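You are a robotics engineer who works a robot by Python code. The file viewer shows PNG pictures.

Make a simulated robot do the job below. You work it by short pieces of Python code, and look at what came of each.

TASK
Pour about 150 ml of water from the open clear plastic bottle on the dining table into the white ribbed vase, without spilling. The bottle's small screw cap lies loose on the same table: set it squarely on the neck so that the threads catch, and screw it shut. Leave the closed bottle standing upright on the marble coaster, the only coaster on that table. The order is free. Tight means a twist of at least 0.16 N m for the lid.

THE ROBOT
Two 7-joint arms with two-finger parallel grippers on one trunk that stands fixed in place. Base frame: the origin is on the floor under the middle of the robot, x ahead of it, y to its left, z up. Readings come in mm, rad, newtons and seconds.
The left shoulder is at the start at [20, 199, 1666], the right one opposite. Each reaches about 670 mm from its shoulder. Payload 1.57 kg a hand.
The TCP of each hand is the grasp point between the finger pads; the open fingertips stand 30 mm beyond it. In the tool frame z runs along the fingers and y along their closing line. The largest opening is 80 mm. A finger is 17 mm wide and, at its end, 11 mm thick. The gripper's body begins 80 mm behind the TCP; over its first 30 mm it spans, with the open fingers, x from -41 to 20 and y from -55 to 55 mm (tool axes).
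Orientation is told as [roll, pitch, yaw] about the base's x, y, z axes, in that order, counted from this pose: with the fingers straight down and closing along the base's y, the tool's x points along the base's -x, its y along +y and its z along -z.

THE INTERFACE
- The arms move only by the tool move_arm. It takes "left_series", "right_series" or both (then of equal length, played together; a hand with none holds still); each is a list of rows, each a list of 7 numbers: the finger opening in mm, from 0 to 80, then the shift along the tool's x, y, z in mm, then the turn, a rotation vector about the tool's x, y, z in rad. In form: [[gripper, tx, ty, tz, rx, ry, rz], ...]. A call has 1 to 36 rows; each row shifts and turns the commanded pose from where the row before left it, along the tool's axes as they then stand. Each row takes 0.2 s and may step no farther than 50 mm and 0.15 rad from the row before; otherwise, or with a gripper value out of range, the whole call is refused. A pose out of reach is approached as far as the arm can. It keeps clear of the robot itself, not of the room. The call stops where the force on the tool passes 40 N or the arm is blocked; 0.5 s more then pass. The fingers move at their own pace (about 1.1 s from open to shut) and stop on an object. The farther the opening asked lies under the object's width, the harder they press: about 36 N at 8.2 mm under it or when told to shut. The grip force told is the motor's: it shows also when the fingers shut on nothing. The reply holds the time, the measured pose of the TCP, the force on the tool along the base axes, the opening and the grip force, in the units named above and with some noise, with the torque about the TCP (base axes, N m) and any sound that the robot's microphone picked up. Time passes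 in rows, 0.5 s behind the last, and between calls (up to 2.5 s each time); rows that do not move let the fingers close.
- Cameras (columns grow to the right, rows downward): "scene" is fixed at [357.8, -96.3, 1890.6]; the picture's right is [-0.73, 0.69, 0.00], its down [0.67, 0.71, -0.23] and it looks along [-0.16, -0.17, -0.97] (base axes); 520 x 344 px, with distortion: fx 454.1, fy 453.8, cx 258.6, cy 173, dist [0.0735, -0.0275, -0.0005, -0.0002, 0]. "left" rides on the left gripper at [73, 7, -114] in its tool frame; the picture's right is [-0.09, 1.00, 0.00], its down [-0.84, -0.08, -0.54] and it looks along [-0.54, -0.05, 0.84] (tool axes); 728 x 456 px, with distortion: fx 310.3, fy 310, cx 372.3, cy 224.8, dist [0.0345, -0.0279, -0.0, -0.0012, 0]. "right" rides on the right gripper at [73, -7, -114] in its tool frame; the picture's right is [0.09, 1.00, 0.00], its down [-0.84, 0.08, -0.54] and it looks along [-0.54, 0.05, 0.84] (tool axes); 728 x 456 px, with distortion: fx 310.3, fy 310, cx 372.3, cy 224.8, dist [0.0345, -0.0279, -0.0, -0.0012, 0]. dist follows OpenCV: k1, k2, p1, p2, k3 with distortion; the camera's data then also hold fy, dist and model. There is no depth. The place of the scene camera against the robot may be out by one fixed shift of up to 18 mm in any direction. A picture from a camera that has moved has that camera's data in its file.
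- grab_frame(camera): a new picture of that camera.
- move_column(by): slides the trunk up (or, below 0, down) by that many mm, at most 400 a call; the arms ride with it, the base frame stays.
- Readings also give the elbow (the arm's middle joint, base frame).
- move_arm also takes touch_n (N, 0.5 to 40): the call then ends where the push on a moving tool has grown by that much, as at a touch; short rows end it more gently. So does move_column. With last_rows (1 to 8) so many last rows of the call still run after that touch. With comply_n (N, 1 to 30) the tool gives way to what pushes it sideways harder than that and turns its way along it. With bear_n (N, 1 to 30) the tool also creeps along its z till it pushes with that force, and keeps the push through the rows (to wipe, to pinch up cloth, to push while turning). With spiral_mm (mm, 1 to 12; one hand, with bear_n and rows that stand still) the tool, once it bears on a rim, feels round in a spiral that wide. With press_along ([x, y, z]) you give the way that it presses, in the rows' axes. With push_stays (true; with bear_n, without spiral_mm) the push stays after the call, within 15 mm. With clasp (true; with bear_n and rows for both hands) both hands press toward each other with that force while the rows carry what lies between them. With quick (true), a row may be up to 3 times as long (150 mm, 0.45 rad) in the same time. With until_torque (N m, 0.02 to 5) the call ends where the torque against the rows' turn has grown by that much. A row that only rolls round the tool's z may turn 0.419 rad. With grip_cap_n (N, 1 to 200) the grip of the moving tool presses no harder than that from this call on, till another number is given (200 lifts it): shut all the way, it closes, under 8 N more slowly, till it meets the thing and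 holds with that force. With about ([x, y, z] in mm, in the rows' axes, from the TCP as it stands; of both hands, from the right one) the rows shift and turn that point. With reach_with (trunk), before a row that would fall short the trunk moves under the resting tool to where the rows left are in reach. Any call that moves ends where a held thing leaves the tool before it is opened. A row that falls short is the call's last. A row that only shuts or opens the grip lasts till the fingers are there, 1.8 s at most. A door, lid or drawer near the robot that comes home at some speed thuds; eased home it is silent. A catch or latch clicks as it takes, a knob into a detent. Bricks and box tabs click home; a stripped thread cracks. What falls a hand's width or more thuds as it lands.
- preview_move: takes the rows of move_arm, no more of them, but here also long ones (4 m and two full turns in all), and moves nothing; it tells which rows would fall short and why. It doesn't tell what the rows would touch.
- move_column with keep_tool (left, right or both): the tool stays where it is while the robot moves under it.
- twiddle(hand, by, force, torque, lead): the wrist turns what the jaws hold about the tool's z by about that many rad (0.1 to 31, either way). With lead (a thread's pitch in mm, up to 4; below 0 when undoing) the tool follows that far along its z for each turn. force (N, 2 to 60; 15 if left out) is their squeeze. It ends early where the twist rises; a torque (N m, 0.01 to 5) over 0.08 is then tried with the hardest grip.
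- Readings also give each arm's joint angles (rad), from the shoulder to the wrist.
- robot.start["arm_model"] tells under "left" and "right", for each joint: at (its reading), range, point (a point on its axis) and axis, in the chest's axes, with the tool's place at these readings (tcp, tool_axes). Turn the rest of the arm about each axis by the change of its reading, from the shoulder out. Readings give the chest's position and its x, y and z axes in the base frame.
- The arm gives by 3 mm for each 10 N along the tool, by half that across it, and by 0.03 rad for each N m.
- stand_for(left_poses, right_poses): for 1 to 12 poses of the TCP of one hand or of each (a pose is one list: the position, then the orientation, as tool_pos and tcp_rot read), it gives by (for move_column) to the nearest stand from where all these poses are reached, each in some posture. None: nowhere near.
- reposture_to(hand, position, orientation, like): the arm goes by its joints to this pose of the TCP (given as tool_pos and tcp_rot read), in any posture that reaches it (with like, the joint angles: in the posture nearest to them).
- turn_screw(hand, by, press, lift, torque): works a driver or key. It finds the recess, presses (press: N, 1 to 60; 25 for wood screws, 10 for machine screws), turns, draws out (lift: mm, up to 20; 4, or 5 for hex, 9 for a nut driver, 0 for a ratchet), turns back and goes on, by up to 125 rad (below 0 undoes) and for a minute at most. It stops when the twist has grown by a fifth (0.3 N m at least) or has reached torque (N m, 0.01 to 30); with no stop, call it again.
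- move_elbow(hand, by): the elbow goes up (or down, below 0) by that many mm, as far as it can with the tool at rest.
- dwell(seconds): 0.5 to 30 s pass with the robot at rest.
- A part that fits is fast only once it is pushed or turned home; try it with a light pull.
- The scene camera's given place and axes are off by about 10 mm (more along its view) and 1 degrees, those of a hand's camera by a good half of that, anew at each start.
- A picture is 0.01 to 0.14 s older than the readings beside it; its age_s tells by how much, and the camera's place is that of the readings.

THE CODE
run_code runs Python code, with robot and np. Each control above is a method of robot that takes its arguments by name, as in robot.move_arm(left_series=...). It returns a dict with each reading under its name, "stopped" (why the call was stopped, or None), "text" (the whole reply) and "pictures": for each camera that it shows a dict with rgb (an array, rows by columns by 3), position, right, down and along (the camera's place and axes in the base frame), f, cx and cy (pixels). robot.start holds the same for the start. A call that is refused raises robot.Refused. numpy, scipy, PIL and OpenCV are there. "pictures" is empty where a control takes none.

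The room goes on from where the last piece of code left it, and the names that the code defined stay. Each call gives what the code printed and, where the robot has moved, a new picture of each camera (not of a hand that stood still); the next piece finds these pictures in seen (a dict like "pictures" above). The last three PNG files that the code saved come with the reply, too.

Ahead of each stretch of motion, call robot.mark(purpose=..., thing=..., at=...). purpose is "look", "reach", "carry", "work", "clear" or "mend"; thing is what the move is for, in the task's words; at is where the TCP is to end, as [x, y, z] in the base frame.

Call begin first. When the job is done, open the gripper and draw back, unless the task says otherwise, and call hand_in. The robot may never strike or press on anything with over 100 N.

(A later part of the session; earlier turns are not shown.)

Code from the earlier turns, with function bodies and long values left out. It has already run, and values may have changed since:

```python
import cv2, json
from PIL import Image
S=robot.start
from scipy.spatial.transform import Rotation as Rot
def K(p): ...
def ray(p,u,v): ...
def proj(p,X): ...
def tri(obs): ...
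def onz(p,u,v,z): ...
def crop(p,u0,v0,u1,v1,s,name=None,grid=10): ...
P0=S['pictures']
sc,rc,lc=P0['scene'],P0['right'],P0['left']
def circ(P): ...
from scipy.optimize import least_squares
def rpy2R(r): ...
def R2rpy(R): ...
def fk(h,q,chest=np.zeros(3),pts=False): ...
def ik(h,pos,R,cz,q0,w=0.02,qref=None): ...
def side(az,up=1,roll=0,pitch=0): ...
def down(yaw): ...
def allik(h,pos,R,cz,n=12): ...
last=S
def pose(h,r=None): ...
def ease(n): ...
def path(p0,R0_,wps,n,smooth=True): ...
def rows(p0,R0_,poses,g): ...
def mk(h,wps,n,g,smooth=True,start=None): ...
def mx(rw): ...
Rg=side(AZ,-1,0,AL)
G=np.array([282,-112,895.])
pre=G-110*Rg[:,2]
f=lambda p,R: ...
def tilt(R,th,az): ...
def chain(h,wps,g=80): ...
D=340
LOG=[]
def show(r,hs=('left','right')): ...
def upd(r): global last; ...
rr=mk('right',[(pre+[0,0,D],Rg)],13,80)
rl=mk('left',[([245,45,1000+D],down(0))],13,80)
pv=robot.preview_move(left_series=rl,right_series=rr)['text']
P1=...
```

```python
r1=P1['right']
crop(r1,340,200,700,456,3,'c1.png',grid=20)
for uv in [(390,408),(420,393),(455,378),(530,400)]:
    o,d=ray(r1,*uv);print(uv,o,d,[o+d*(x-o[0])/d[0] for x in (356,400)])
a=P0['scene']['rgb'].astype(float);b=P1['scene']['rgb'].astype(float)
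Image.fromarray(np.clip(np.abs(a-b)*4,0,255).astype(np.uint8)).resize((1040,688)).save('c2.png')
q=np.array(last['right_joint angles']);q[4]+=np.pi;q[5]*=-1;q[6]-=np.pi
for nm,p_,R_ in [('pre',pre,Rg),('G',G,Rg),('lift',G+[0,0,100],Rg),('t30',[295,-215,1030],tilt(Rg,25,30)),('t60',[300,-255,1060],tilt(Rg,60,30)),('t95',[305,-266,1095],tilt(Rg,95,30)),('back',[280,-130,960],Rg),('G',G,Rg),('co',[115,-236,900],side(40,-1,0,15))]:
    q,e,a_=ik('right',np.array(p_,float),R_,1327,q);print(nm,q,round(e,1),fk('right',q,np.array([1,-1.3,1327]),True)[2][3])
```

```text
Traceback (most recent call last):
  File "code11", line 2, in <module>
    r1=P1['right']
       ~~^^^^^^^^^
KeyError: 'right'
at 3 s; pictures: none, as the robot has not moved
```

```python
P1=dict(seen)
r1=P1['right']
crop(r1,340,200,700,456,3,'c1.png',grid=20)
for uv in [(390,408),(420,393),(455,378),(530,400)]:
    o,d=ray(r1,*uv);print(uv,o,d,[o+d*(x-o[0])/d[0] for x in (356,400)])
a=P0['scene']['rgb'].astype(float);b=P1['scene']['rgb'].astype(float)
Image.fromarray(np.clip(np.abs(a-b)*4,0,255).astype(np.uint8)).resize((1040,688)).save('c2.png')
q=np.array(last['right_joint angles']);q[4]+=np.pi;q[5]*=-1;q[6]-=np.pi
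for nm,p_,R_ in [('pre',pre,Rg),('G',G,Rg),('lift',G+[0,0,100],Rg),('t30',[295,-215,1030],tilt(Rg,25,30)),('t60',[300,-255,1060],tilt(Rg,60,30)),('t95',[305,-266,1095],tilt(Rg,95,30)),('back',[280,-130,960],Rg),('G',G,Rg),('co',[115,-236,900],side(40,-1,0,15))]:
    q,e,a_=ik('right',np.array(p_,float),R_,1327,q);print(nm,q,round(e,1),fk('right',q,np.array([1,-1.3,1327]),True)[2][3])
```

```text
(390, 408) [  79.  -238.8 1222.5] [0.5  0.45 0.74] [array([ 356.  ,    8.23, 1628.7 ]), array([ 400.  ,   47.47, 1693.22])]
(420, 393) [  79.  -238.8 1222.5] [0.48 0.53 0.7 ] [array([ 356.  ,   67.17, 1627.43]), array([ 400.  ,  115.78, 1691.76])]
(455, 378) [  79.  -238.8 1222.5] [0.44 0.62 0.65] [array([ 356.  ,  147.78, 1631.62]), array([ 400.  ,  209.18, 1696.61])]
(530, 400) [  79.  -238.8 1222.5] [0.29 0.72 0.63] [array([ 356.  ,  456.71, 1831.  ]), array([ 400.  ,  567.19, 1927.65])]
pre [-0.48  0.86 -0.9   1.62  0.91  0.78 -0.48] 0.0 [ -43.39 -368.14 1167.09]
G [-0.15  0.6  -0.93  1.39  0.91  0.56 -0.46] 0.0 [   4.3  -317.39 1117.45]
lift [-0.27  0.87 -0.86  2.01  1.65  0.46 -1.18] 0.1 [  -6.82 -370.31 1159.04]
t30 [-0.09  1.36 -1.    1.94  1.13  0.61  0.17] 0.1 [  28.97 -429.33 1253.79]
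t60 [ 0.03  1.45 -1.07  1.75  0.76  0.85  1.24] 0.0 [  35.3  -434.82 1275.33]
t95 [ 0.08  1.45 -1.09  1.68  0.72  1.04  1.92] 0.0 [  37.44 -435.05 1277.03]
back [-0.55  0.48 -0.31  1.81 -0.27  0.2   0.48] 0.0 [ -70.97 -304.01 1130.32]
G [-0.4   0.3  -0.34  1.39 -0.3   0.43  0.37] 0.0 [ -46.   -261.56 1104.14]
co [-0.77  0.6  -0.18  1.17 -0.22  1.1   0.34] 0.0 [ -99.91 -331.96 1165.94]
at 3 s; pictures: c1.png, c2.png
```

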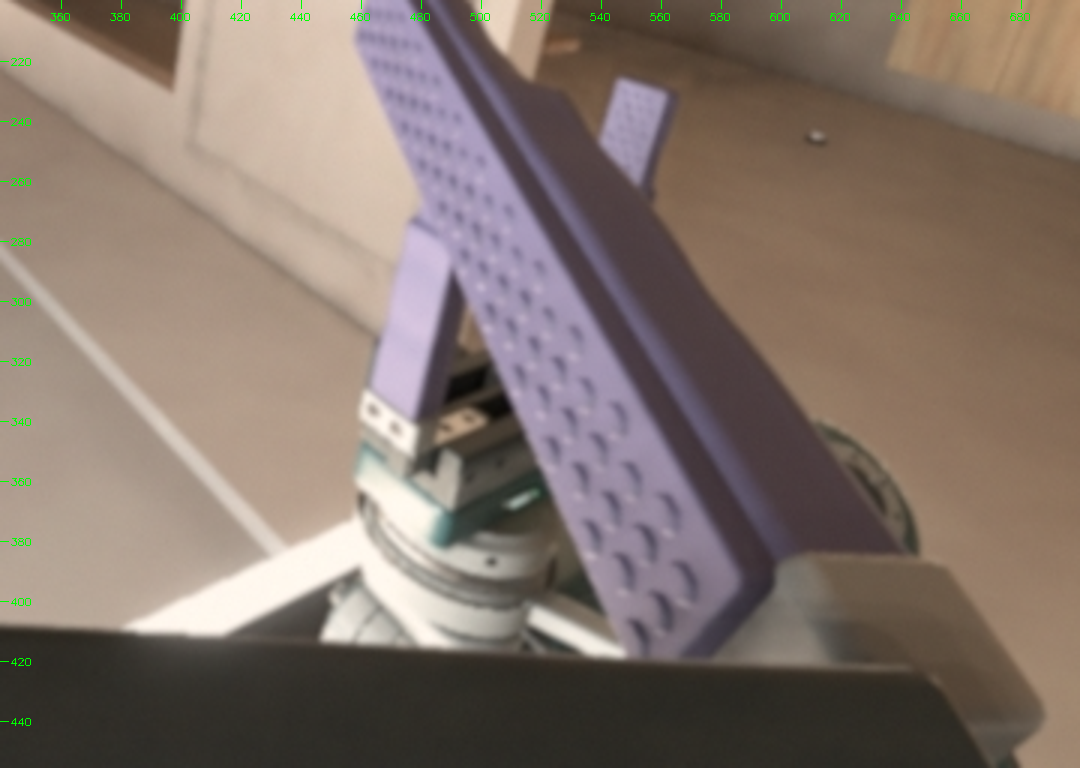

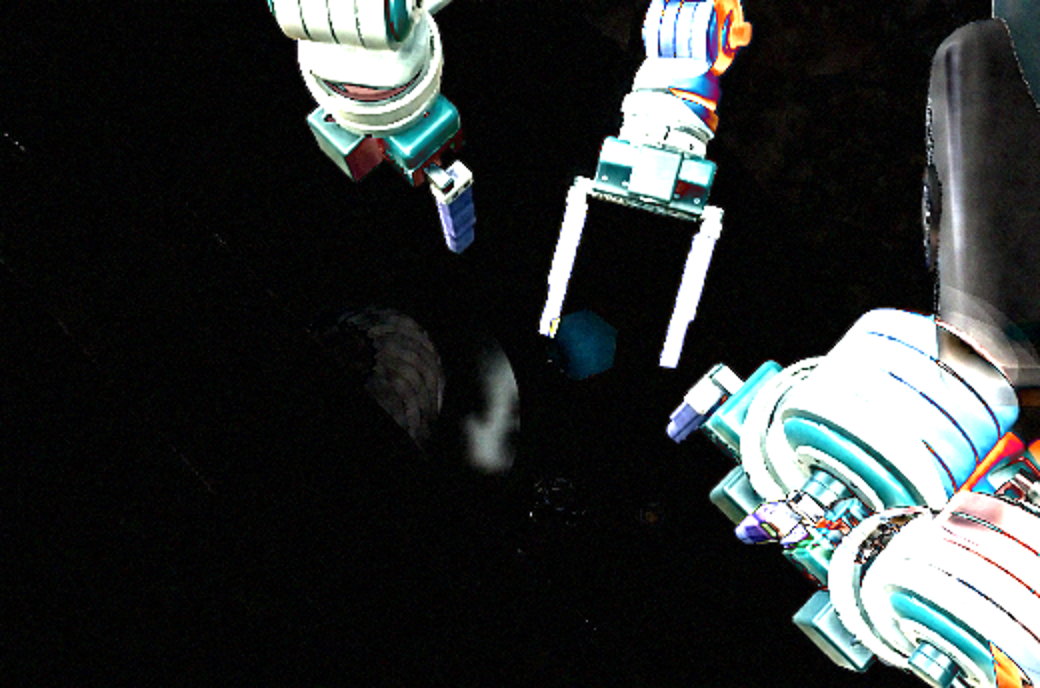

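```python
pre2=G-100*Rg[:,2]
robot.mark(purpose='reach',thing='clear plastic bottle',at=[float(x) for x in pre2])
try:
    r=upd(robot.reposture_to(hand='right',position=[float(x) for x in pre2+[0,0,D]],orientation=[float(x) for x in R2rpy(Rg)],like=[-0.45,0.83,-0.9,1.6,0.91,0.76,-0.48]));print(r['text'])
except robot.Refused as e: print('refused',e)
```

```text
t: 7.1
left_tool_pos: [245.4, 45.7, 1338.9]
left_tcp_rot: [0.0, -0.001, 0.001]
left_wrist_force: [-0.8, 0.4, 0.2]
left_wrist_torque: [-0.01, 0.01, -0.01]
left_width: 79.9
left_grip_force: 0.1
left_joint angles: [0.951, 0.382, -1.419, 1.979, 1.005, -1.702, 1.513]
left_elbow: [208.0, 266.2, 1534.5]
right_tool_pos: [197.7, -160.9, 1262.5]
right_tcp_rot: [0.006, -1.309, 0.521]
right_wrist_force: [0.6, -0.5, -0.3]
right_wrist_torque: [-0.01, 0.02, -0.02]
right_width: 80.0
right_grip_force: 0.0
right_joint angles: [-0.464, 0.838, -0.869, 1.613, 0.883, 0.735, -0.464]
right_elbow: [-43.2, -362.9, 1501.5]
trunk travel left (down, up): [-1041.0, 199.0]
chest position: [1.0, -1.3, 1666.2]
chest axes: [[1.0, 0.0, 0.0], [0.0, 1.0, 0.0], [0.0, 0.0, 1.0]]
at 7 s; pictures: scene, right
```

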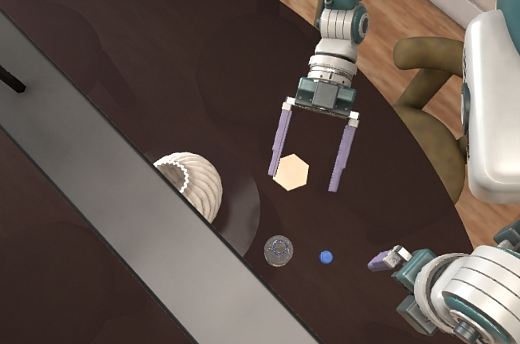

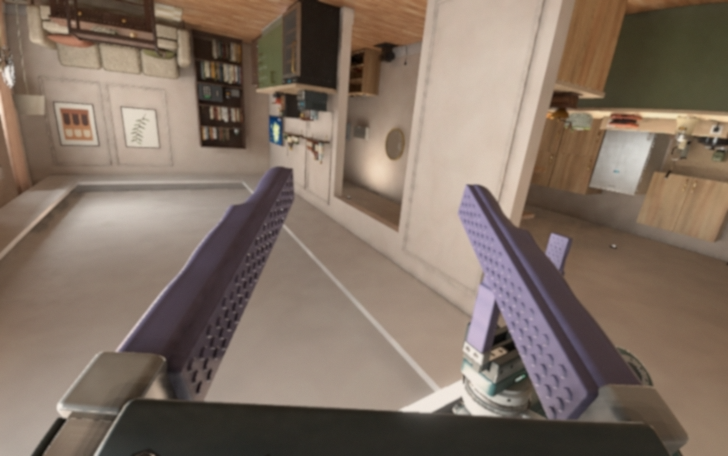

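```python
robot.mark(purpose='reach',thing='clear plastic bottle',at=[float(x) for x in pre2])
r=upd(robot.move_column(by=-340));print(r['text'])
```

```text
t: 11.8
left_tool_pos: [247.1, 45.2, 998.9]
left_tcp_rot: [0.0, -0.001, 0.001]
left_wrist_force: [0.0, 0.4, 0.8]
left_wrist_torque: [-0.03, 0.02, 0.03]
left_width: 79.9
left_grip_force: 0.1
left_joint angles: [0.96, 0.386, -1.436, 1.976, 1.009, -1.684, 1.518]
left_elbow: [211.1, 264.8, 1200.6]
right_tool_pos: [198.3, -160.1, 921.2]
right_tcp_rot: [0.007, -1.308, 0.521]
right_wrist_force: [1.6, -1.2, 0.3]
right_wrist_torque: [0.02, -0.03, 0.01]
right_width: 80.0
right_grip_force: 0.0
right_joint angles: [-0.449, 0.84, -0.892, 1.606, 0.899, 0.744, -0.471]
right_elbow: [-40.9, -363.7, 1163.3]
trunk travel left (down, up): [-701.0, 539.0]
chest position: [0.3, -0.6, 1327.5]
chest axes: [[1.0, 0.0, 0.0], [0.0, 1.0, 0.0], [0.0, 0.0, 1.0]]
at 12 s; pictures: scene, right, left
```

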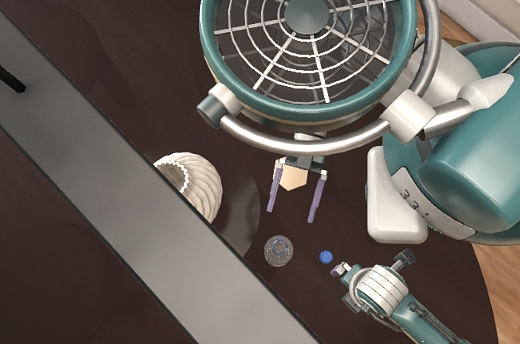

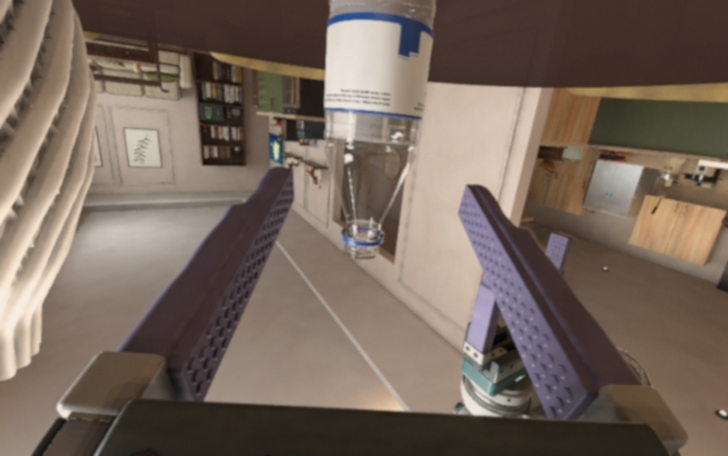

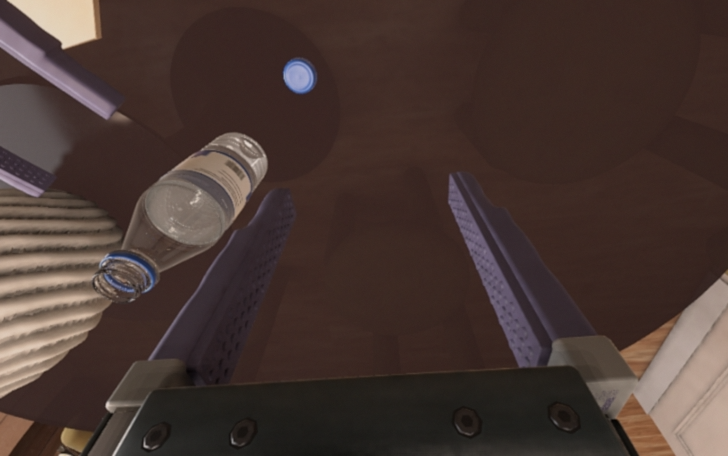

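```python
P2=dict(seen);r2,l2,s2=P2['right'],P2['left'],P2['scene']
crop(r2,290,0,470,280,4,'c1.png')
crop(l2,80,40,340,320,4,'c2.png')
crop(s2,0,0,520,344,2,'c3.png',grid=20)
```

```text
at 12 s; pictures: c1.png, c2.png, c3.png
```

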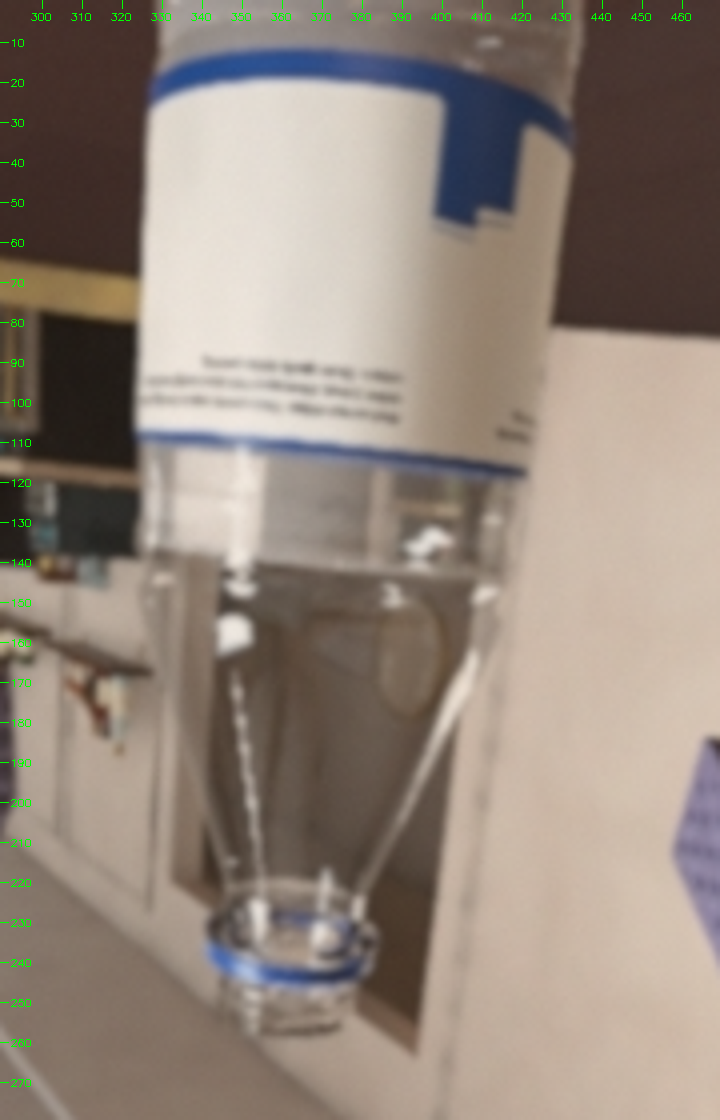

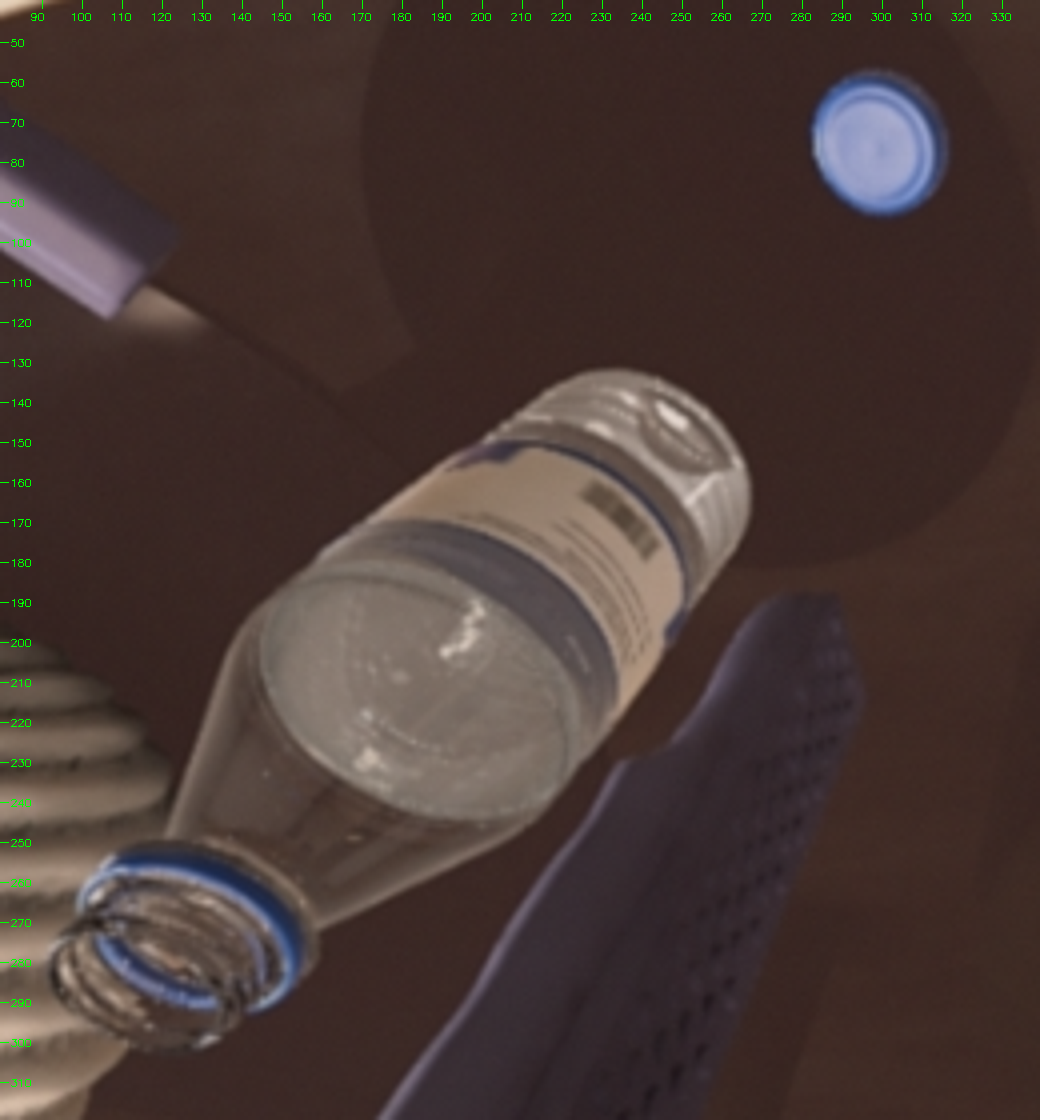

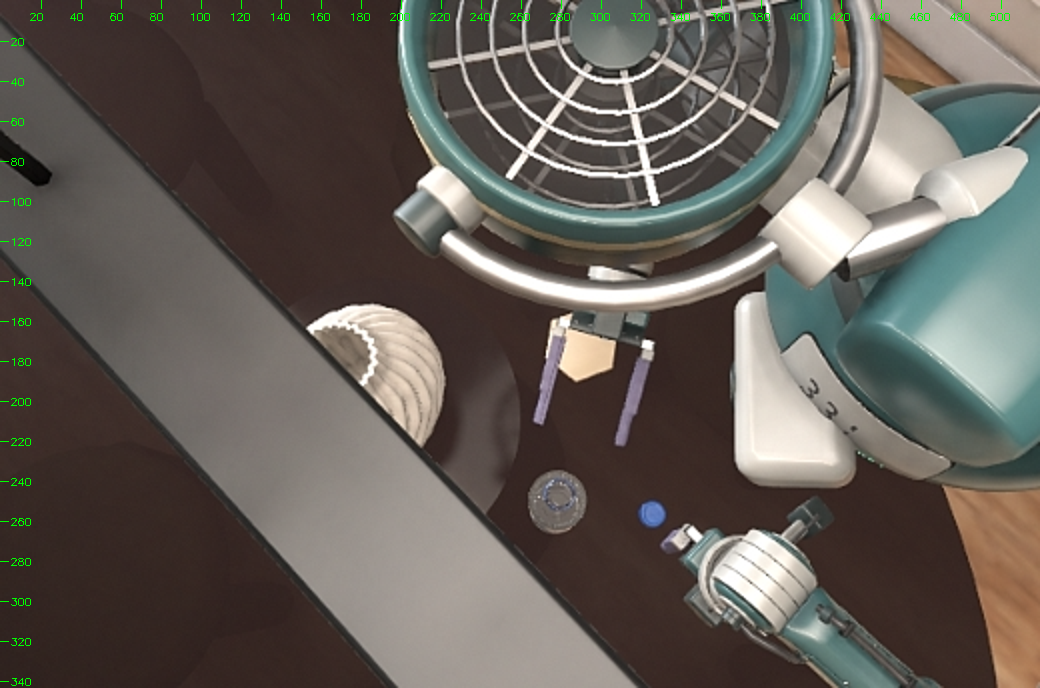

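```python
for h,p in (('right',r2),('left',l2)):
    t,R=pose(h)
    print(h,'cam in tool',R.T@(p['position']-t),R.T@p['right'],R.T@p['down'],R.T@p['along'])
    print(proj(p,[t+R@np.array([x,y,30]) for y in (-40,40) for x in (8.5,-8.5)]))
a=np.hstack([crop(r2,255,155,315,235,8),crop(r2,445,155,505,235,8)])
b=np.hstack([crop(l2,255,155,315,235,8),crop(l2,435,155,495,235,8)])
Image.fromarray(np.vstack([a,b])).save('c1.png')
a=crop(r2,330,205,395,270,12);b=crop(l2,88,240,163,305,12)
Image.fromarray(np.hstack([a,b])).save('c2.png')
a=crop(P1['left'],70,0,350,240,5,'c3.png')
```

```text
right cam in tool [  74.09   -7.6  -114.55] [0.09 1.   0.  ] [-0.84  0.08 -0.54] [-0.54  0.05  0.84]
[[296.23 172.52]
 [297.58 202.34]
 [453.81 186.13]
 [446.42 214.49]]
left cam in tool [  73.18    7.47 -114.97] [-0.09  1.    0.  ] [-0.84 -0.08 -0.54] [-0.54 -0.05  0.84]
[[291.83 184.5 ]
 [299.19 213.  ]
 [449.52 171.07]
 [448.15 201.01]]
at 12 s; pictures: c1.png, c2.png, c3.png
```

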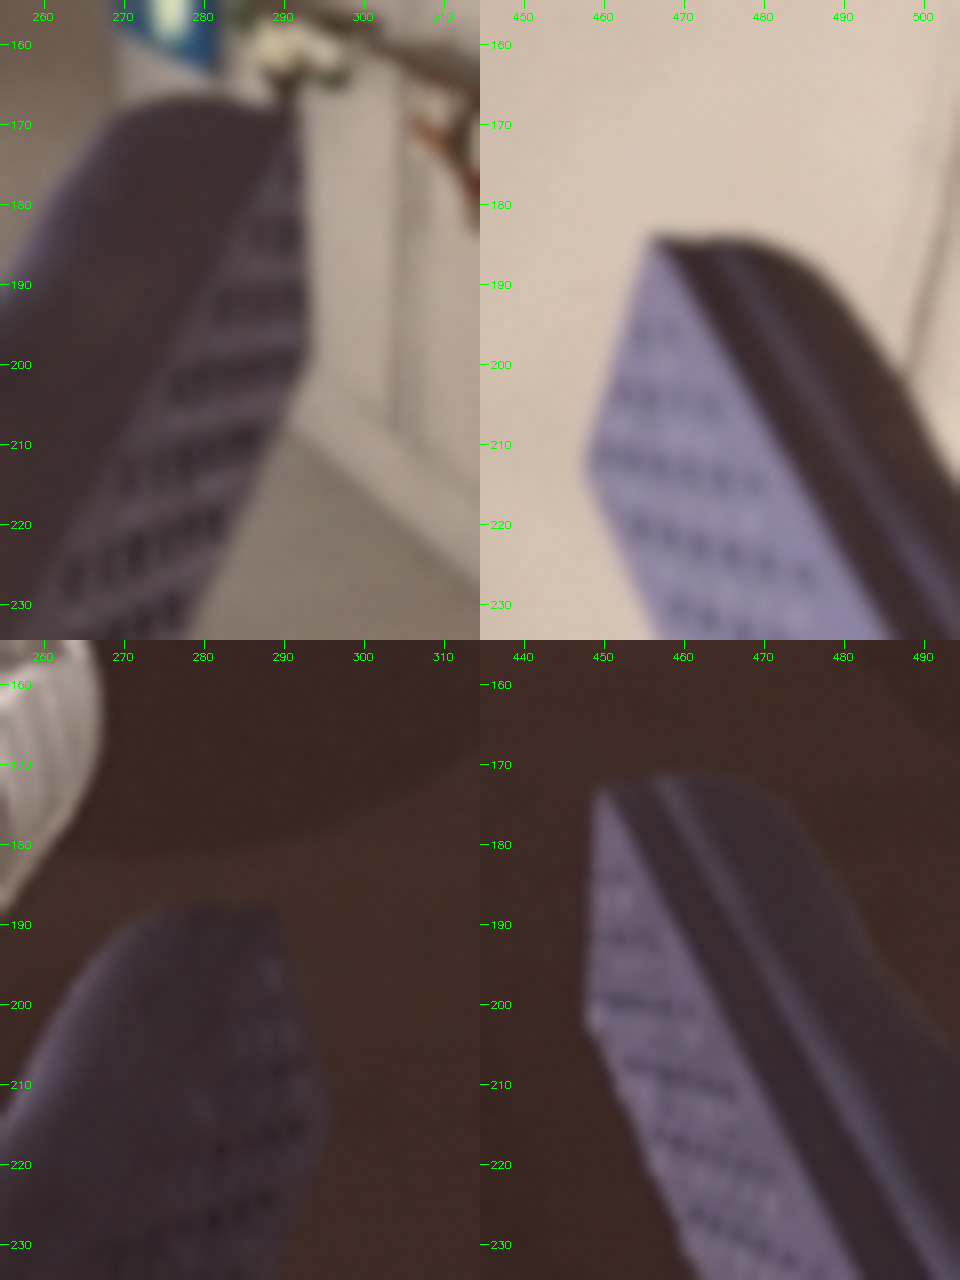

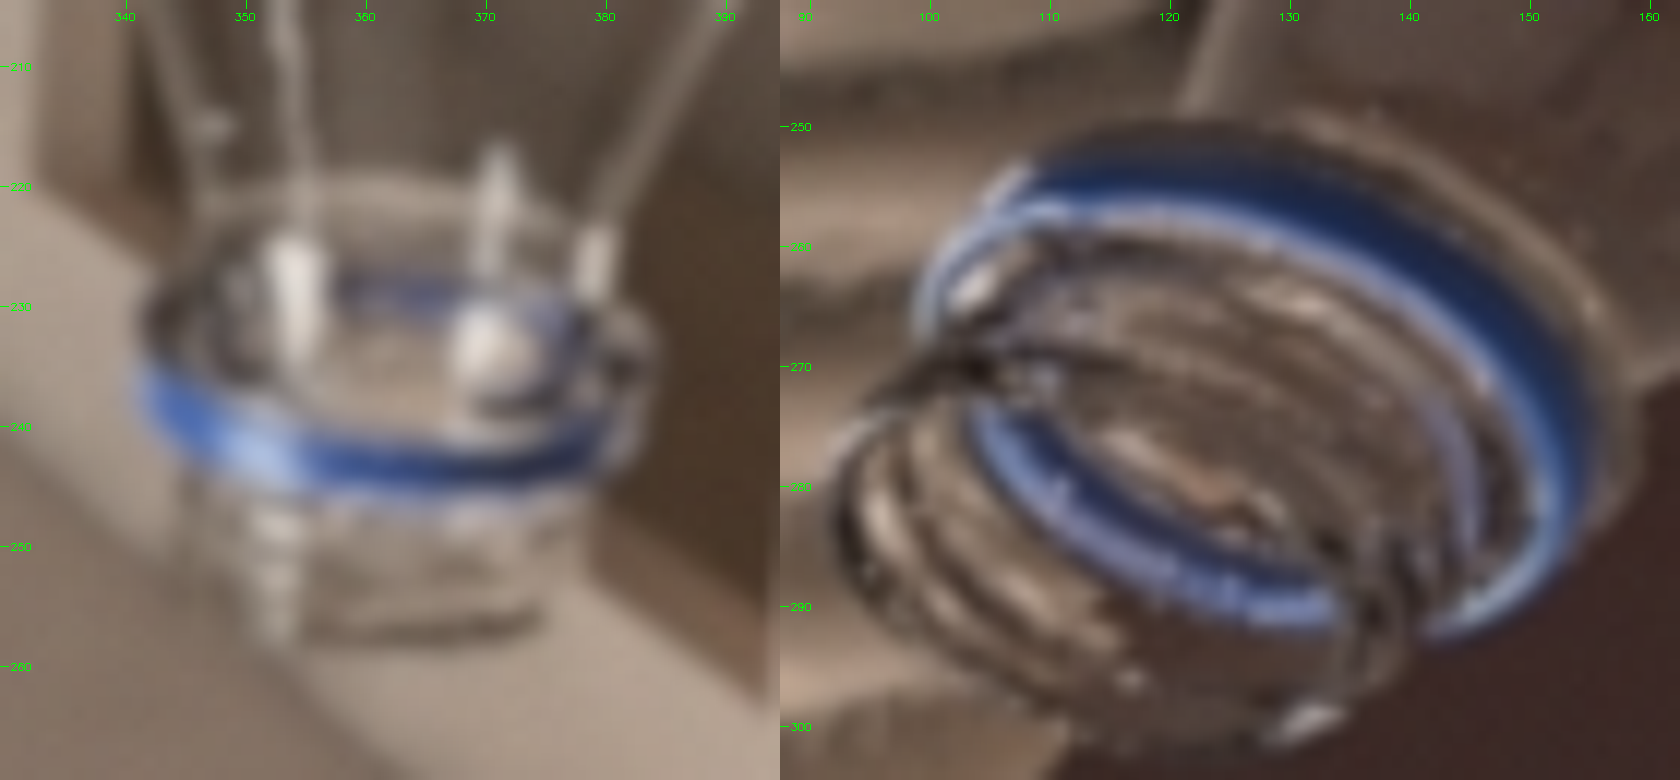

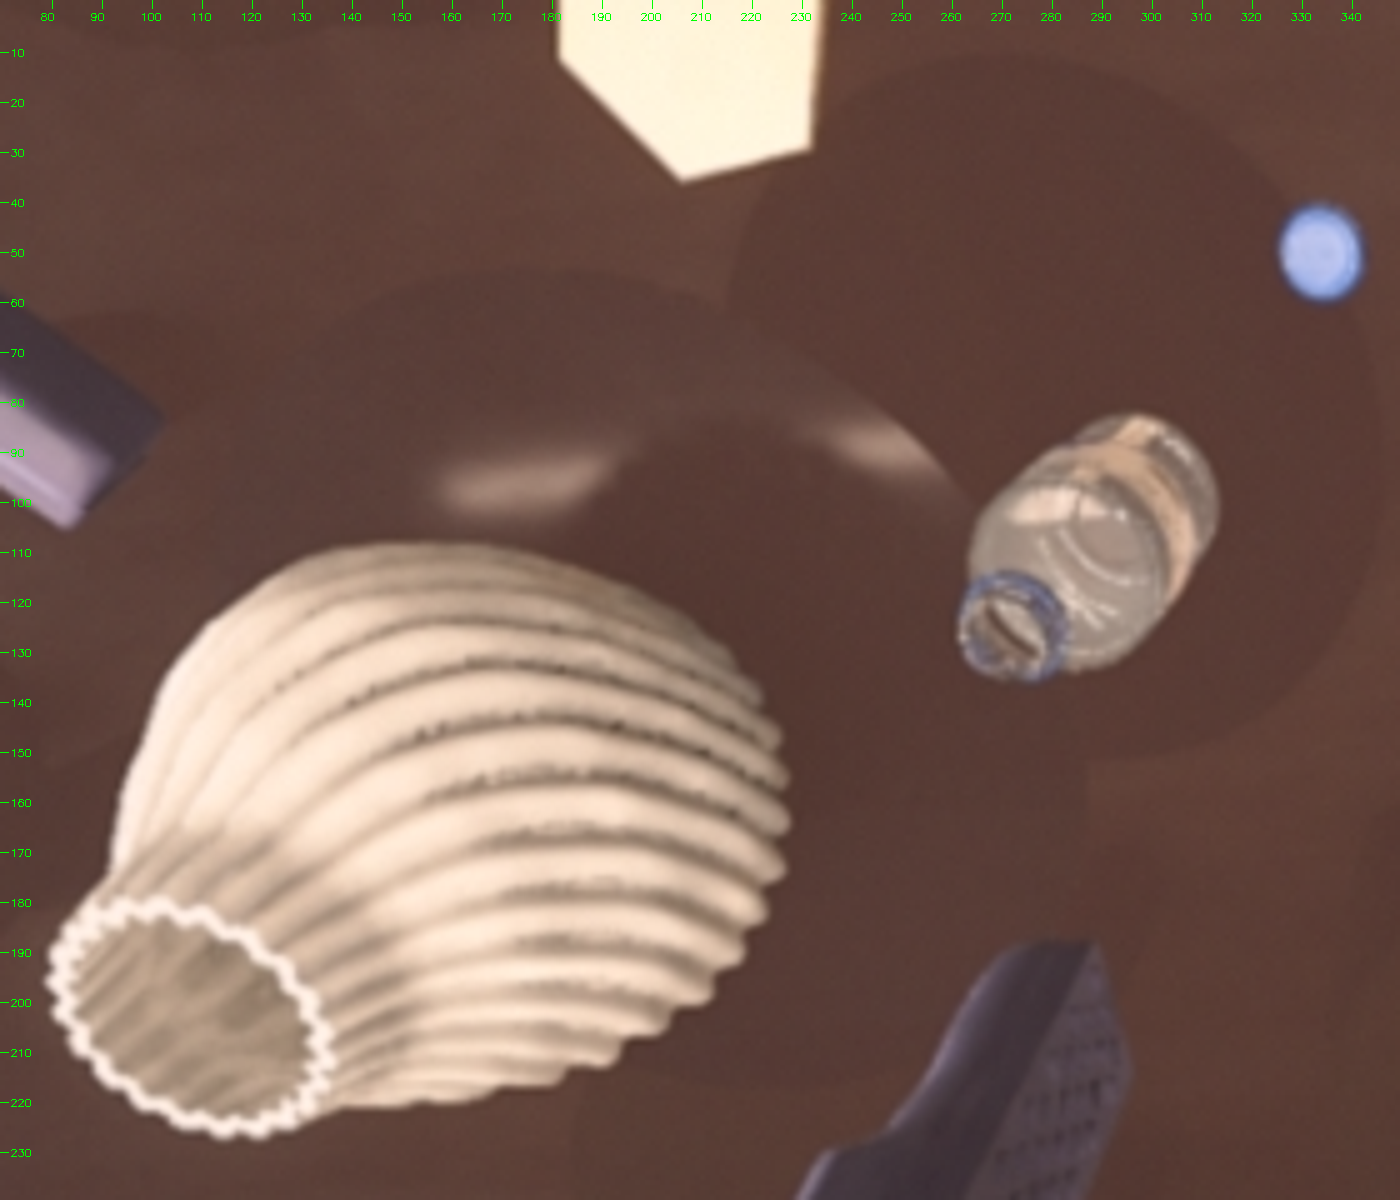

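```python
def fix(p,e):
    B=np.c_[p['right'],p['down'],p['along']]
    U,_,Vt=np.linalg.svd(B);B=U@Vt
    q=dict(p);q['position']=np.array(p['position'])+B@e[:3];B2=B@Rot.from_rotvec(e[3:]).as_matrix()
    q['right'],q['down'],q['along']=B2.T;return q
def toolcam(h):
    s=1 if h=='left' else -1
    Rs=[];ts=[]
    p=P0[h];t,R=pose(h,S)
    al=np.array([-0.5385,-0.0495*s,0.8412]);ri=np.array([-0.0925*s,0.9957,0]);dn=np.cross(al,ri)
    return dict(position=np.array([73,7.*s,-114]),right=ri,down=dn,along=al,f=310.3,fy=310.,cx=372.3,cy=224.8,dist=p['dist'])
TC={h:toolcam(h) for h in ('left','right')}
l1=P1['left']
OBS={'cap':[('scene',sc,325.9,256.1),('right',rc,525.3,58.3),('left',lc,373.5,47.5),('left',l1,333.8,50.2),('left',l2,298.5,76.6)],
'ring':[('scene',sc,279.3,246.5),('right',rc,499.6,121.5),('left',lc,325,116.3),('left',l1,272.3,124.8),('left',l2,126,275),('right',r2,361.7,238.2)],
'vase':[('scene',sc,168.5,179),('right',rc,337,169.5),('left',lc,176,187.5),('left',l1,108.5,203)],
'cA':[('scene',sc,272.4,178.3),('right',rc,410,16.3),('left',lc,255,34),('left',l1,206,36)],
'cB':[('scene',sc,288,190.5),('right',rc,438.3,16),('left',lc,279.5,28),('left',l1,231.7,29.3)],
'cC':[('scene',sc,275.3,160),('left',lc,233.5,11),('left',l1,181.5,11.5)]}
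FING={'right':[(291.5,168),(293.5,199.5),(466,184),(457.5,213)],'left':[(289,187.5),(295.8,214.5),(449.5,173),(448,202.5)]}
def BA(OBS,extra=None):
    names=list(OBS);X0=np.array([tri([o[1:] for o in OBS[n]])[0] for n in names])
    def un(x): return {'scene':x[0:6],'left':x[6:12],'right':x[12:18]},x[18],x[19:].reshape(-1,3)
    def res(x):
        E,w,X=un(x);out=[]
        for n,Xi in zip(names,X):
            for c,p,u,v in OBS[n]:
                d=np.linalg.norm(Xi-p['position']);sg=np.hypot(0.7,310*0.7/d)
                out+=list((proj(fix(p,E[c]),Xi)[0]-[u,v])/sg)
        for h in FING:
            out+=list(((proj(fix(TC[h],E[h]),[[a,b,30] for b in (-40,40) for a in (w,-w)])-FING[h])/0.8).ravel())
        out+=list(E['scene']/[12,12,18,.012,.012,.012])
        for h in FING: out+=list(E[h]/[4,4,8,.008,.008,.008])
        out.append((w-8.3)/0.4)
        if extra: out+=list(extra(E,dict(zip(names,X))))
        return np.array(out)
    s=least_squares(res,np.r_[np.zeros(18),8.3,X0.ravel()],x_scale='jac')
    E,w,X=un(s.x);C=np.sqrt(np.diag(np.linalg.inv(s.jac.T@s.jac)))
    print('rms',np.sqrt(np.mean(s.fun**2)).round(2),'w',w)
    for c in E: print(c,E[c][:3],np.degrees(E[c][3:]))
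    for i,n in enumerate(names): print(n,X[i],C[19+3*i:22+3*i])
    return E,dict(zip(names,X))
E,X=BA(OBS)
```

```text
rms 0.52 w 8.077091829373838
scene [  1.19   3.55 -22.1 ] [-0.22 -0.25  0.76]
left [ 1.62 -1.69  1.73] [-0.3  -0.24  0.39]
right [-3.11 -1.98 14.22] [-0.54  0.21 -0.03]
cap [211.36 -21.71 779.05] [0.97 1.18 3.74]
ring [ 290.47 -111.81  965.03] [0.7  0.91 0.77]
vase [ 358.99 -354.34 1045.67] [1.56 1.66 2.41]
cA [ 166.61 -252.82  774.41] [1.45 1.83 4.57]
cB [ 161.15 -201.93  775.3 ] [1.38 1.67 4.55]
cC [ 126.09 -282.05  774.26] [1.72 3.24 7.74]
at 12 s; pictures: none, as the robot has not moved
```

```python
def cf(c,p): return fix(p,E[c])
def sil(p,u,v,ax):
    o,d=ray(p,u,v);t=-((o[:2]-ax)@d[:2])/(d[:2]@d[:2]);Xp=o+t*d;w=Xp[:2]-ax
    return round(float(Xp[2]),1),round(float(np.sign(d[0]*w[1]-d[1]*w[0])*np.linalg.norm(w)),1)
ax=X['ring'][:2];R2=cf('right',r2);L2=cf('left',l2)
for uv in [(329.5,0),(435.5,0),(327,26),(432.5,37),(325,70),(427.3,80),(323.3,108),(421.8,118),(324,138),(418,145),(326,155),(414,160),(340.5,205),(388,206),(346,221),(379.5,224),(341,232),(384,235),(344,250),(378.5,251)]:
    print(uv,sil(R2,*uv,ax))
def drawrev(p,ax,prof,name,box,s):
    a=crop(p,*box,s);t=np.linspace(0,2*np.pi,60)
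    for z,r_ in prof:
        uv=proj(p,np.c_[ax[0]+r_*np.cos(t),ax[1]+r_*np.sin(t),z+0*t])
        cv2.polylines(a,[((uv-box[:2]+0.5)*s).astype(np.int32)],True,(255,0,0),1)
    if name: Image.fromarray(a).save(name)
    return a
print('vase')
for uv in [(85,0),(88,50),(94,100),(94,150),(91,185),(78,235),(60,275),(44,305),(40,350),(18,372)]:
    print(uv,sil(R2,*uv,X['vase'][:2]))
prof=[(768,27),(775,30),(830,30),(885,30),(900,29.5),(955,14),(961,16),(965,15),(978,12.5)]
drawrev(L2,ax,prof,'c1.png',(80,100,300,320),5)
drawrev(R2,ax,prof,'c2.png',(290,0,470,280),4)
```

```text
(329.5, 0) (817.2, -31.1)
(435.5, 0) (811.6, 31.3)
(327, 26) (830.6, -32.0)
(432.5, 37) (830.6, 32.3)
(325, 70) (854.3, -32.3)
(427.3, 80) (854.2, 32.7)
(323.3, 108) (876.5, -32.5)
(421.8, 118) (876.7, 32.4)
(324, 138) (895.0, -31.4)
(418, 145) (893.9, 32.3)
(326, 155) (906.1, -29.6)
(414, 160) (904.0, 30.9)
(340.5, 205) (940.9, -17.9)
(388, 206) (938.6, 16.6)
(346, 221) (952.9, -13.1)
(379.5, 224) (953.1, 11.8)
(341, 232) (961.7, -16.3)
(384, 235) (961.2, 16.0)
(344, 250) (976.2, -13.2)
(378.5, 251) (974.7, 13.1)
vase
(85, 0) (830.0, 93.1)
(88, 50) (856.7, 91.5)
(94, 100) (885.0, 90.7)
(94, 150) (915.6, 86.6)
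(91, 185) (938.5, 81.9)
(78, 235) (972.8, 70.5)
(60, 275) (1000.4, 57.1)
(44, 305) (1020.6, 45.6)
(40, 350) (1054.5, 37.4)
(18, 372) (1066.4, 23.1)
at 12 s; pictures: c1.png, c2.png
```

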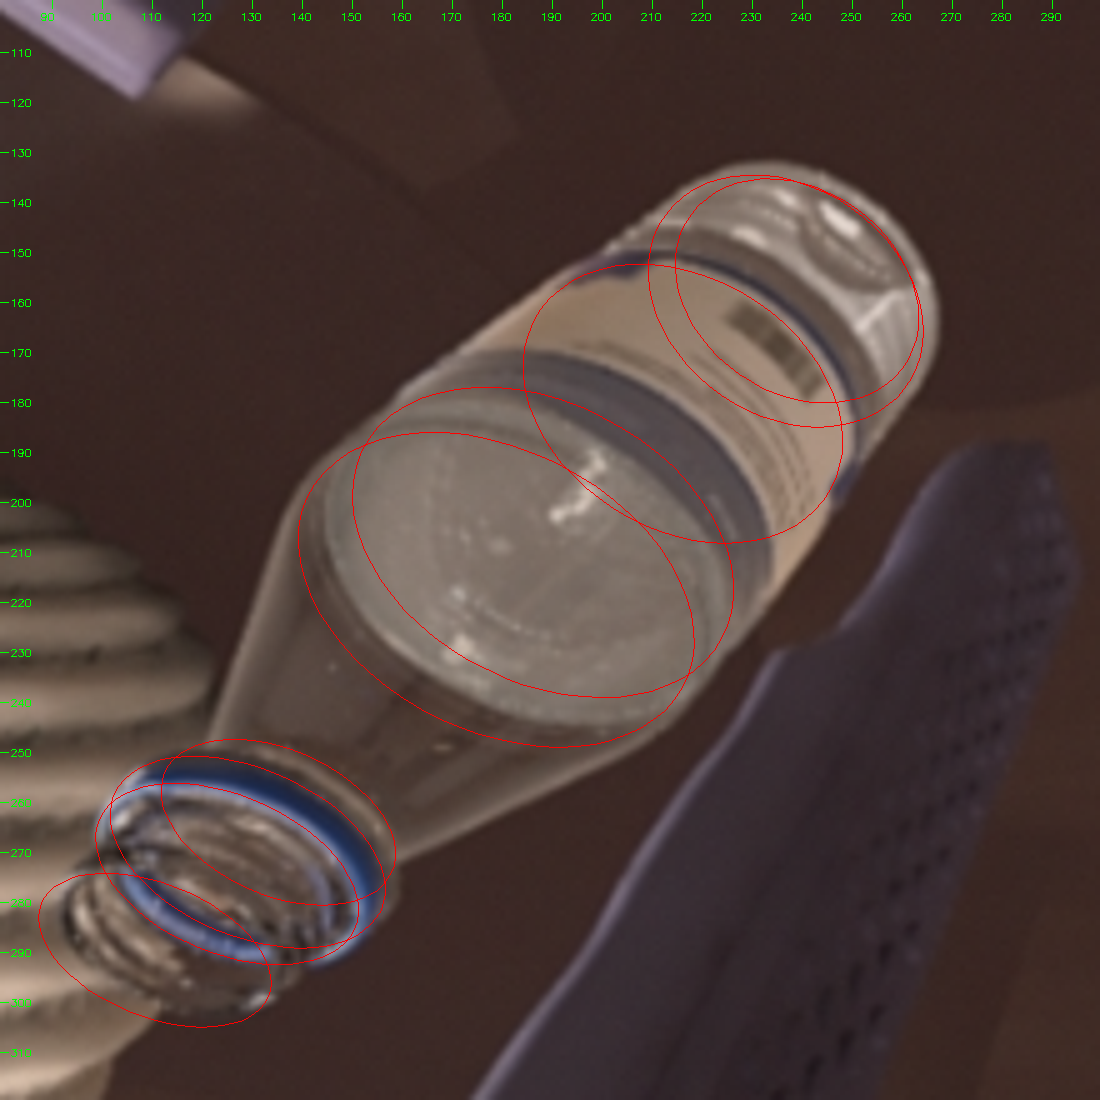

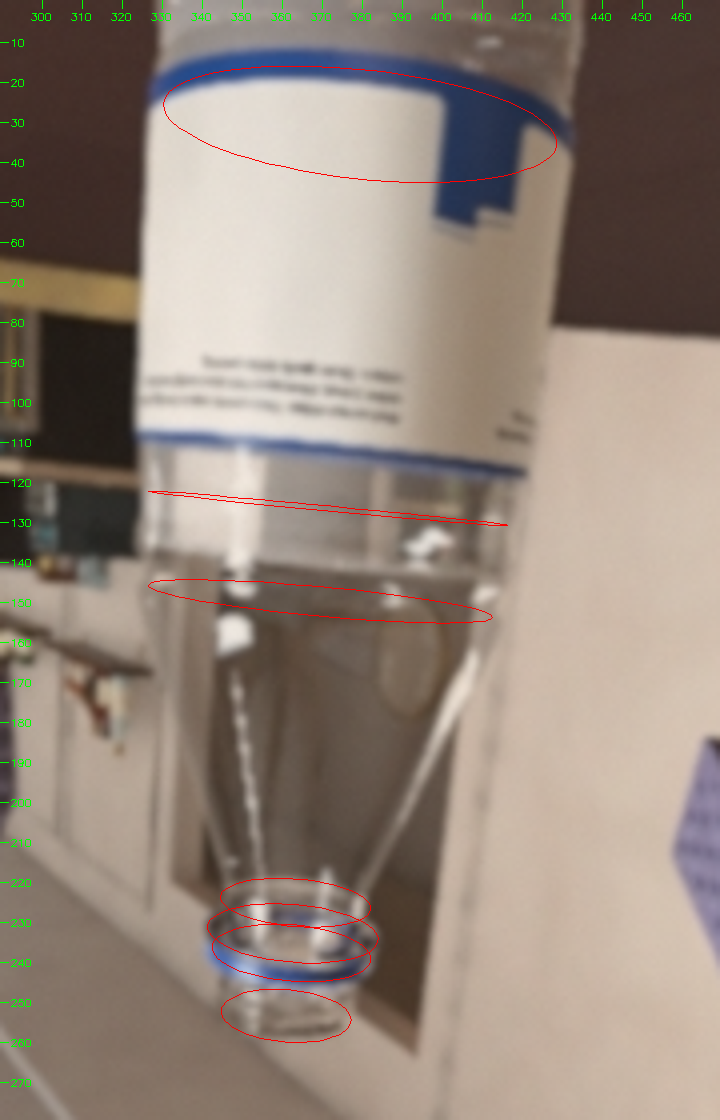

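```python
Z0=[]
for i in range(3):
    r=upd(robot.dwell(seconds=2));Z0.append(r['right_wrist_force']);show(r)
print(r['text'])
```

```text
t 13.8 stopped None
left [247.0, 45.2, 998.7] [0.0, -0.001, 0.001] F [-0.6, 0.4, 0.2] T [0.02, 0.05, -0.03] w 79.9 g 0.0 q [0.96, 0.386, -1.436, 1.976, 1.009, -1.684, 1.518]
right [198.4, -160.0, 920.9] [0.006, -1.309, 0.52] F [-0.7, 0.6, -0.4] T [0.03, 0.02, -0.03] w 80.0 g 0.1 q [-0.447, 0.838, -0.892, 1.602, 0.897, 0.744, -0.469]
t 15.8 stopped None
left [247.0, 45.2, 998.6] [0.0, -0.001, 0.001] F [0.5, -0.4, 0.1] T [-0.01, -0.01, -0.01] w 79.9 g 0.1 q [0.96, 0.386, -1.436, 1.976, 1.009, -1.684, 1.518]
right [198.4, -160.0, 920.8] [0.006, -1.309, 0.52] F [0.8, 0.1, -0.1] T [0.01, 0.02, 0.03] w 80.0 g 0.0 q [-0.447, 0.838, -0.892, 1.602, 0.897, 0.744, -0.469]
t 17.8 stopped None
left [247.0, 45.2, 998.6] [0.0, -0.001, 0.001] F [-0.3, 0.7, -0.6] T [0.02, -0.05, 0.01] w 79.9 g 0.0 q [0.96, 0.386, -1.436, 1.974, 1.009, -1.684, 1.518]
right [198.4, -160.0, 920.8] [0.006, -1.307, 0.52] F [0.1, 0.0, 0.6] T [0.01, -0.01, -0.03] w 80.0 g 0.2 q [-0.447, 0.838, -0.892, 1.602, 0.897, 0.744, -0.469]
t: 17.8
left_tool_pos: [247.0, 45.2, 998.6]
left_tcp_rot: [0.0, -0.001, 0.001]
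left_wrist_force: [-0.3, 0.7, -0.6]
left_mean force: [-0.1, 0.05, -0.25]
left_wrist_torque: [0.02, -0.05, 0.01]
left_width: 79.9
left_grip_force: 0.0
left_joint angles: [0.96, 0.386, -1.436, 1.974, 1.009, -1.684, 1.518]
left_elbow: [211.1, 264.8, 1200.6]
right_tool_pos: [198.4, -160.0, 920.8]
right_tcp_rot: [0.006, -1.307, 0.52]
right_wrist_force: [0.1, 0.0, 0.6]
right_mean force: [0.12, 0.23, -0.07]
right_wrist_torque: [0.01, -0.01, -0.03]
right_width: 80.0
right_grip_force: 0.2
right_joint angles: [-0.447, 0.838, -0.892, 1.602, 0.897, 0.744, -0.469]
right_elbow: [-40.9, -363.7, 1163.3]
trunk travel left (down, up): [-701.0, 539.0]
chest position: [0.3, -0.6, 1327.5]
chest axes: [[1.0, 0.0, 0.0], [0.0, 1.0, 0.0], [0.0, 0.0, 1.0]]
at 18 s; pictures: scene
```

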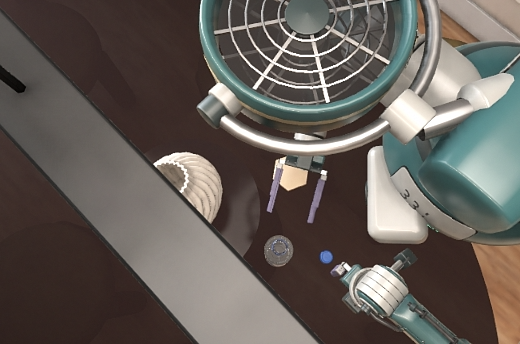

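```python
print([x.get('right_mean force') for x in LOG[-3:]])
B=np.array([290.5,-111.8,873.])
G=B-13*Rg[:,2]
rr=mk('right',[(G-55*Rg[:,2],Rg),(G,Rg)],9,80);print(G,mx(rr))
robot.mark(purpose='reach',thing='clear plastic bottle',at=[float(x) for x in G])
r=upd(robot.move_arm(right_series=rr));print(r['text'])
```

```text
[[0.19, -0.05, 0.06], [0.15, 0.09, -0.07], [0.12, 0.23, -0.07]]
[ 279.63 -118.08  876.36] (np.float64(15.0), np.float64(0.001))
t: 19.9
left_tool_pos: [247.0, 45.2, 998.6]
left_tcp_rot: [0.0, -0.001, 0.001]
left_wrist_force: [1.0, 0.8, 0.8]
left_wrist_torque: [-0.01, -0.01, 0.02]
left_width: 79.9
left_grip_force: 0.1
left_joint angles: [0.96, 0.386, -1.436, 1.974, 1.009, -1.684, 1.518]
left_elbow: [211.1, 264.8, 1200.6]
right_tool_pos: [279.0, -118.9, 877.7]
right_tcp_rot: [0.006, -1.309, 0.522]
right_wrist_force: [-0.3, 0.3, 0.2]
right_wrist_torque: [0.04, -0.02, 0.05]
right_width: 80.0
right_grip_force: 0.0
right_joint angles: [-0.112, 0.562, -0.969, 1.232, 0.805, 0.634, -0.323]
right_elbow: [11.6, -309.0, 1114.3]
right joints allow a turn about the tool's z of: [3.491, -3.665]
trunk travel left (down, up): [-701.0, 539.0]
chest position: [0.3, -0.6, 1327.5]
chest axes: [[1.0, 0.0, 0.0], [0.0, 1.0, 0.0], [0.0, 0.0, 1.0]]
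at 20 s; pictures: scene, right
```

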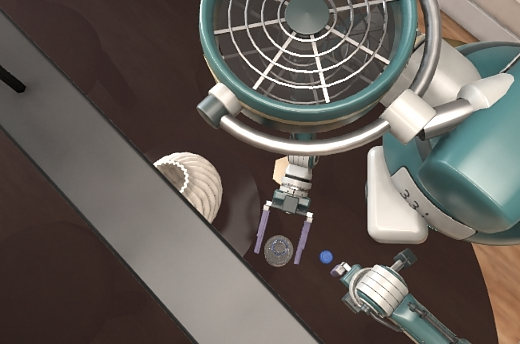

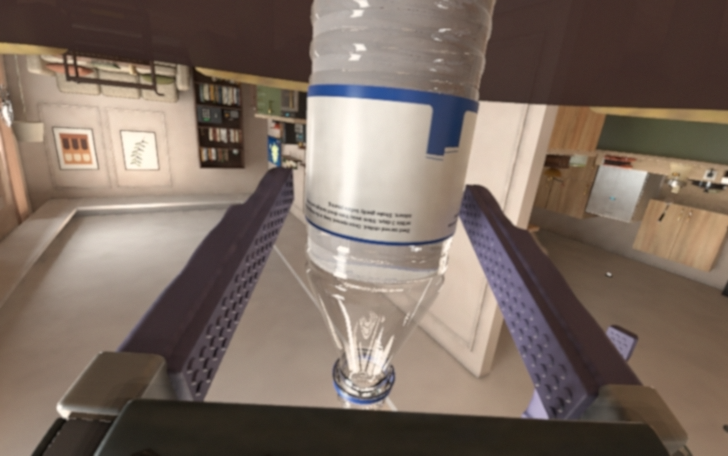

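```python
P3=dict(seen);r3=P3['right'];R3=cf('right',r3)
crop(r3,280,0,510,420,3,'c1.png')
prof=[(790,32.3),(828,32.4),(877,32.4),(894.5,30),(903,31),(952,13),(961,16),(965,15),(975.5,12.7)]
drawrev(R3,ax,prof,'c2.png',(280,0,510,420),3)
t,R=pose('right');print(R.T@(B-t))
```

```text
[ 1.04  0.33 14.27]
at 20 s; pictures: c1.png, c2.png
```

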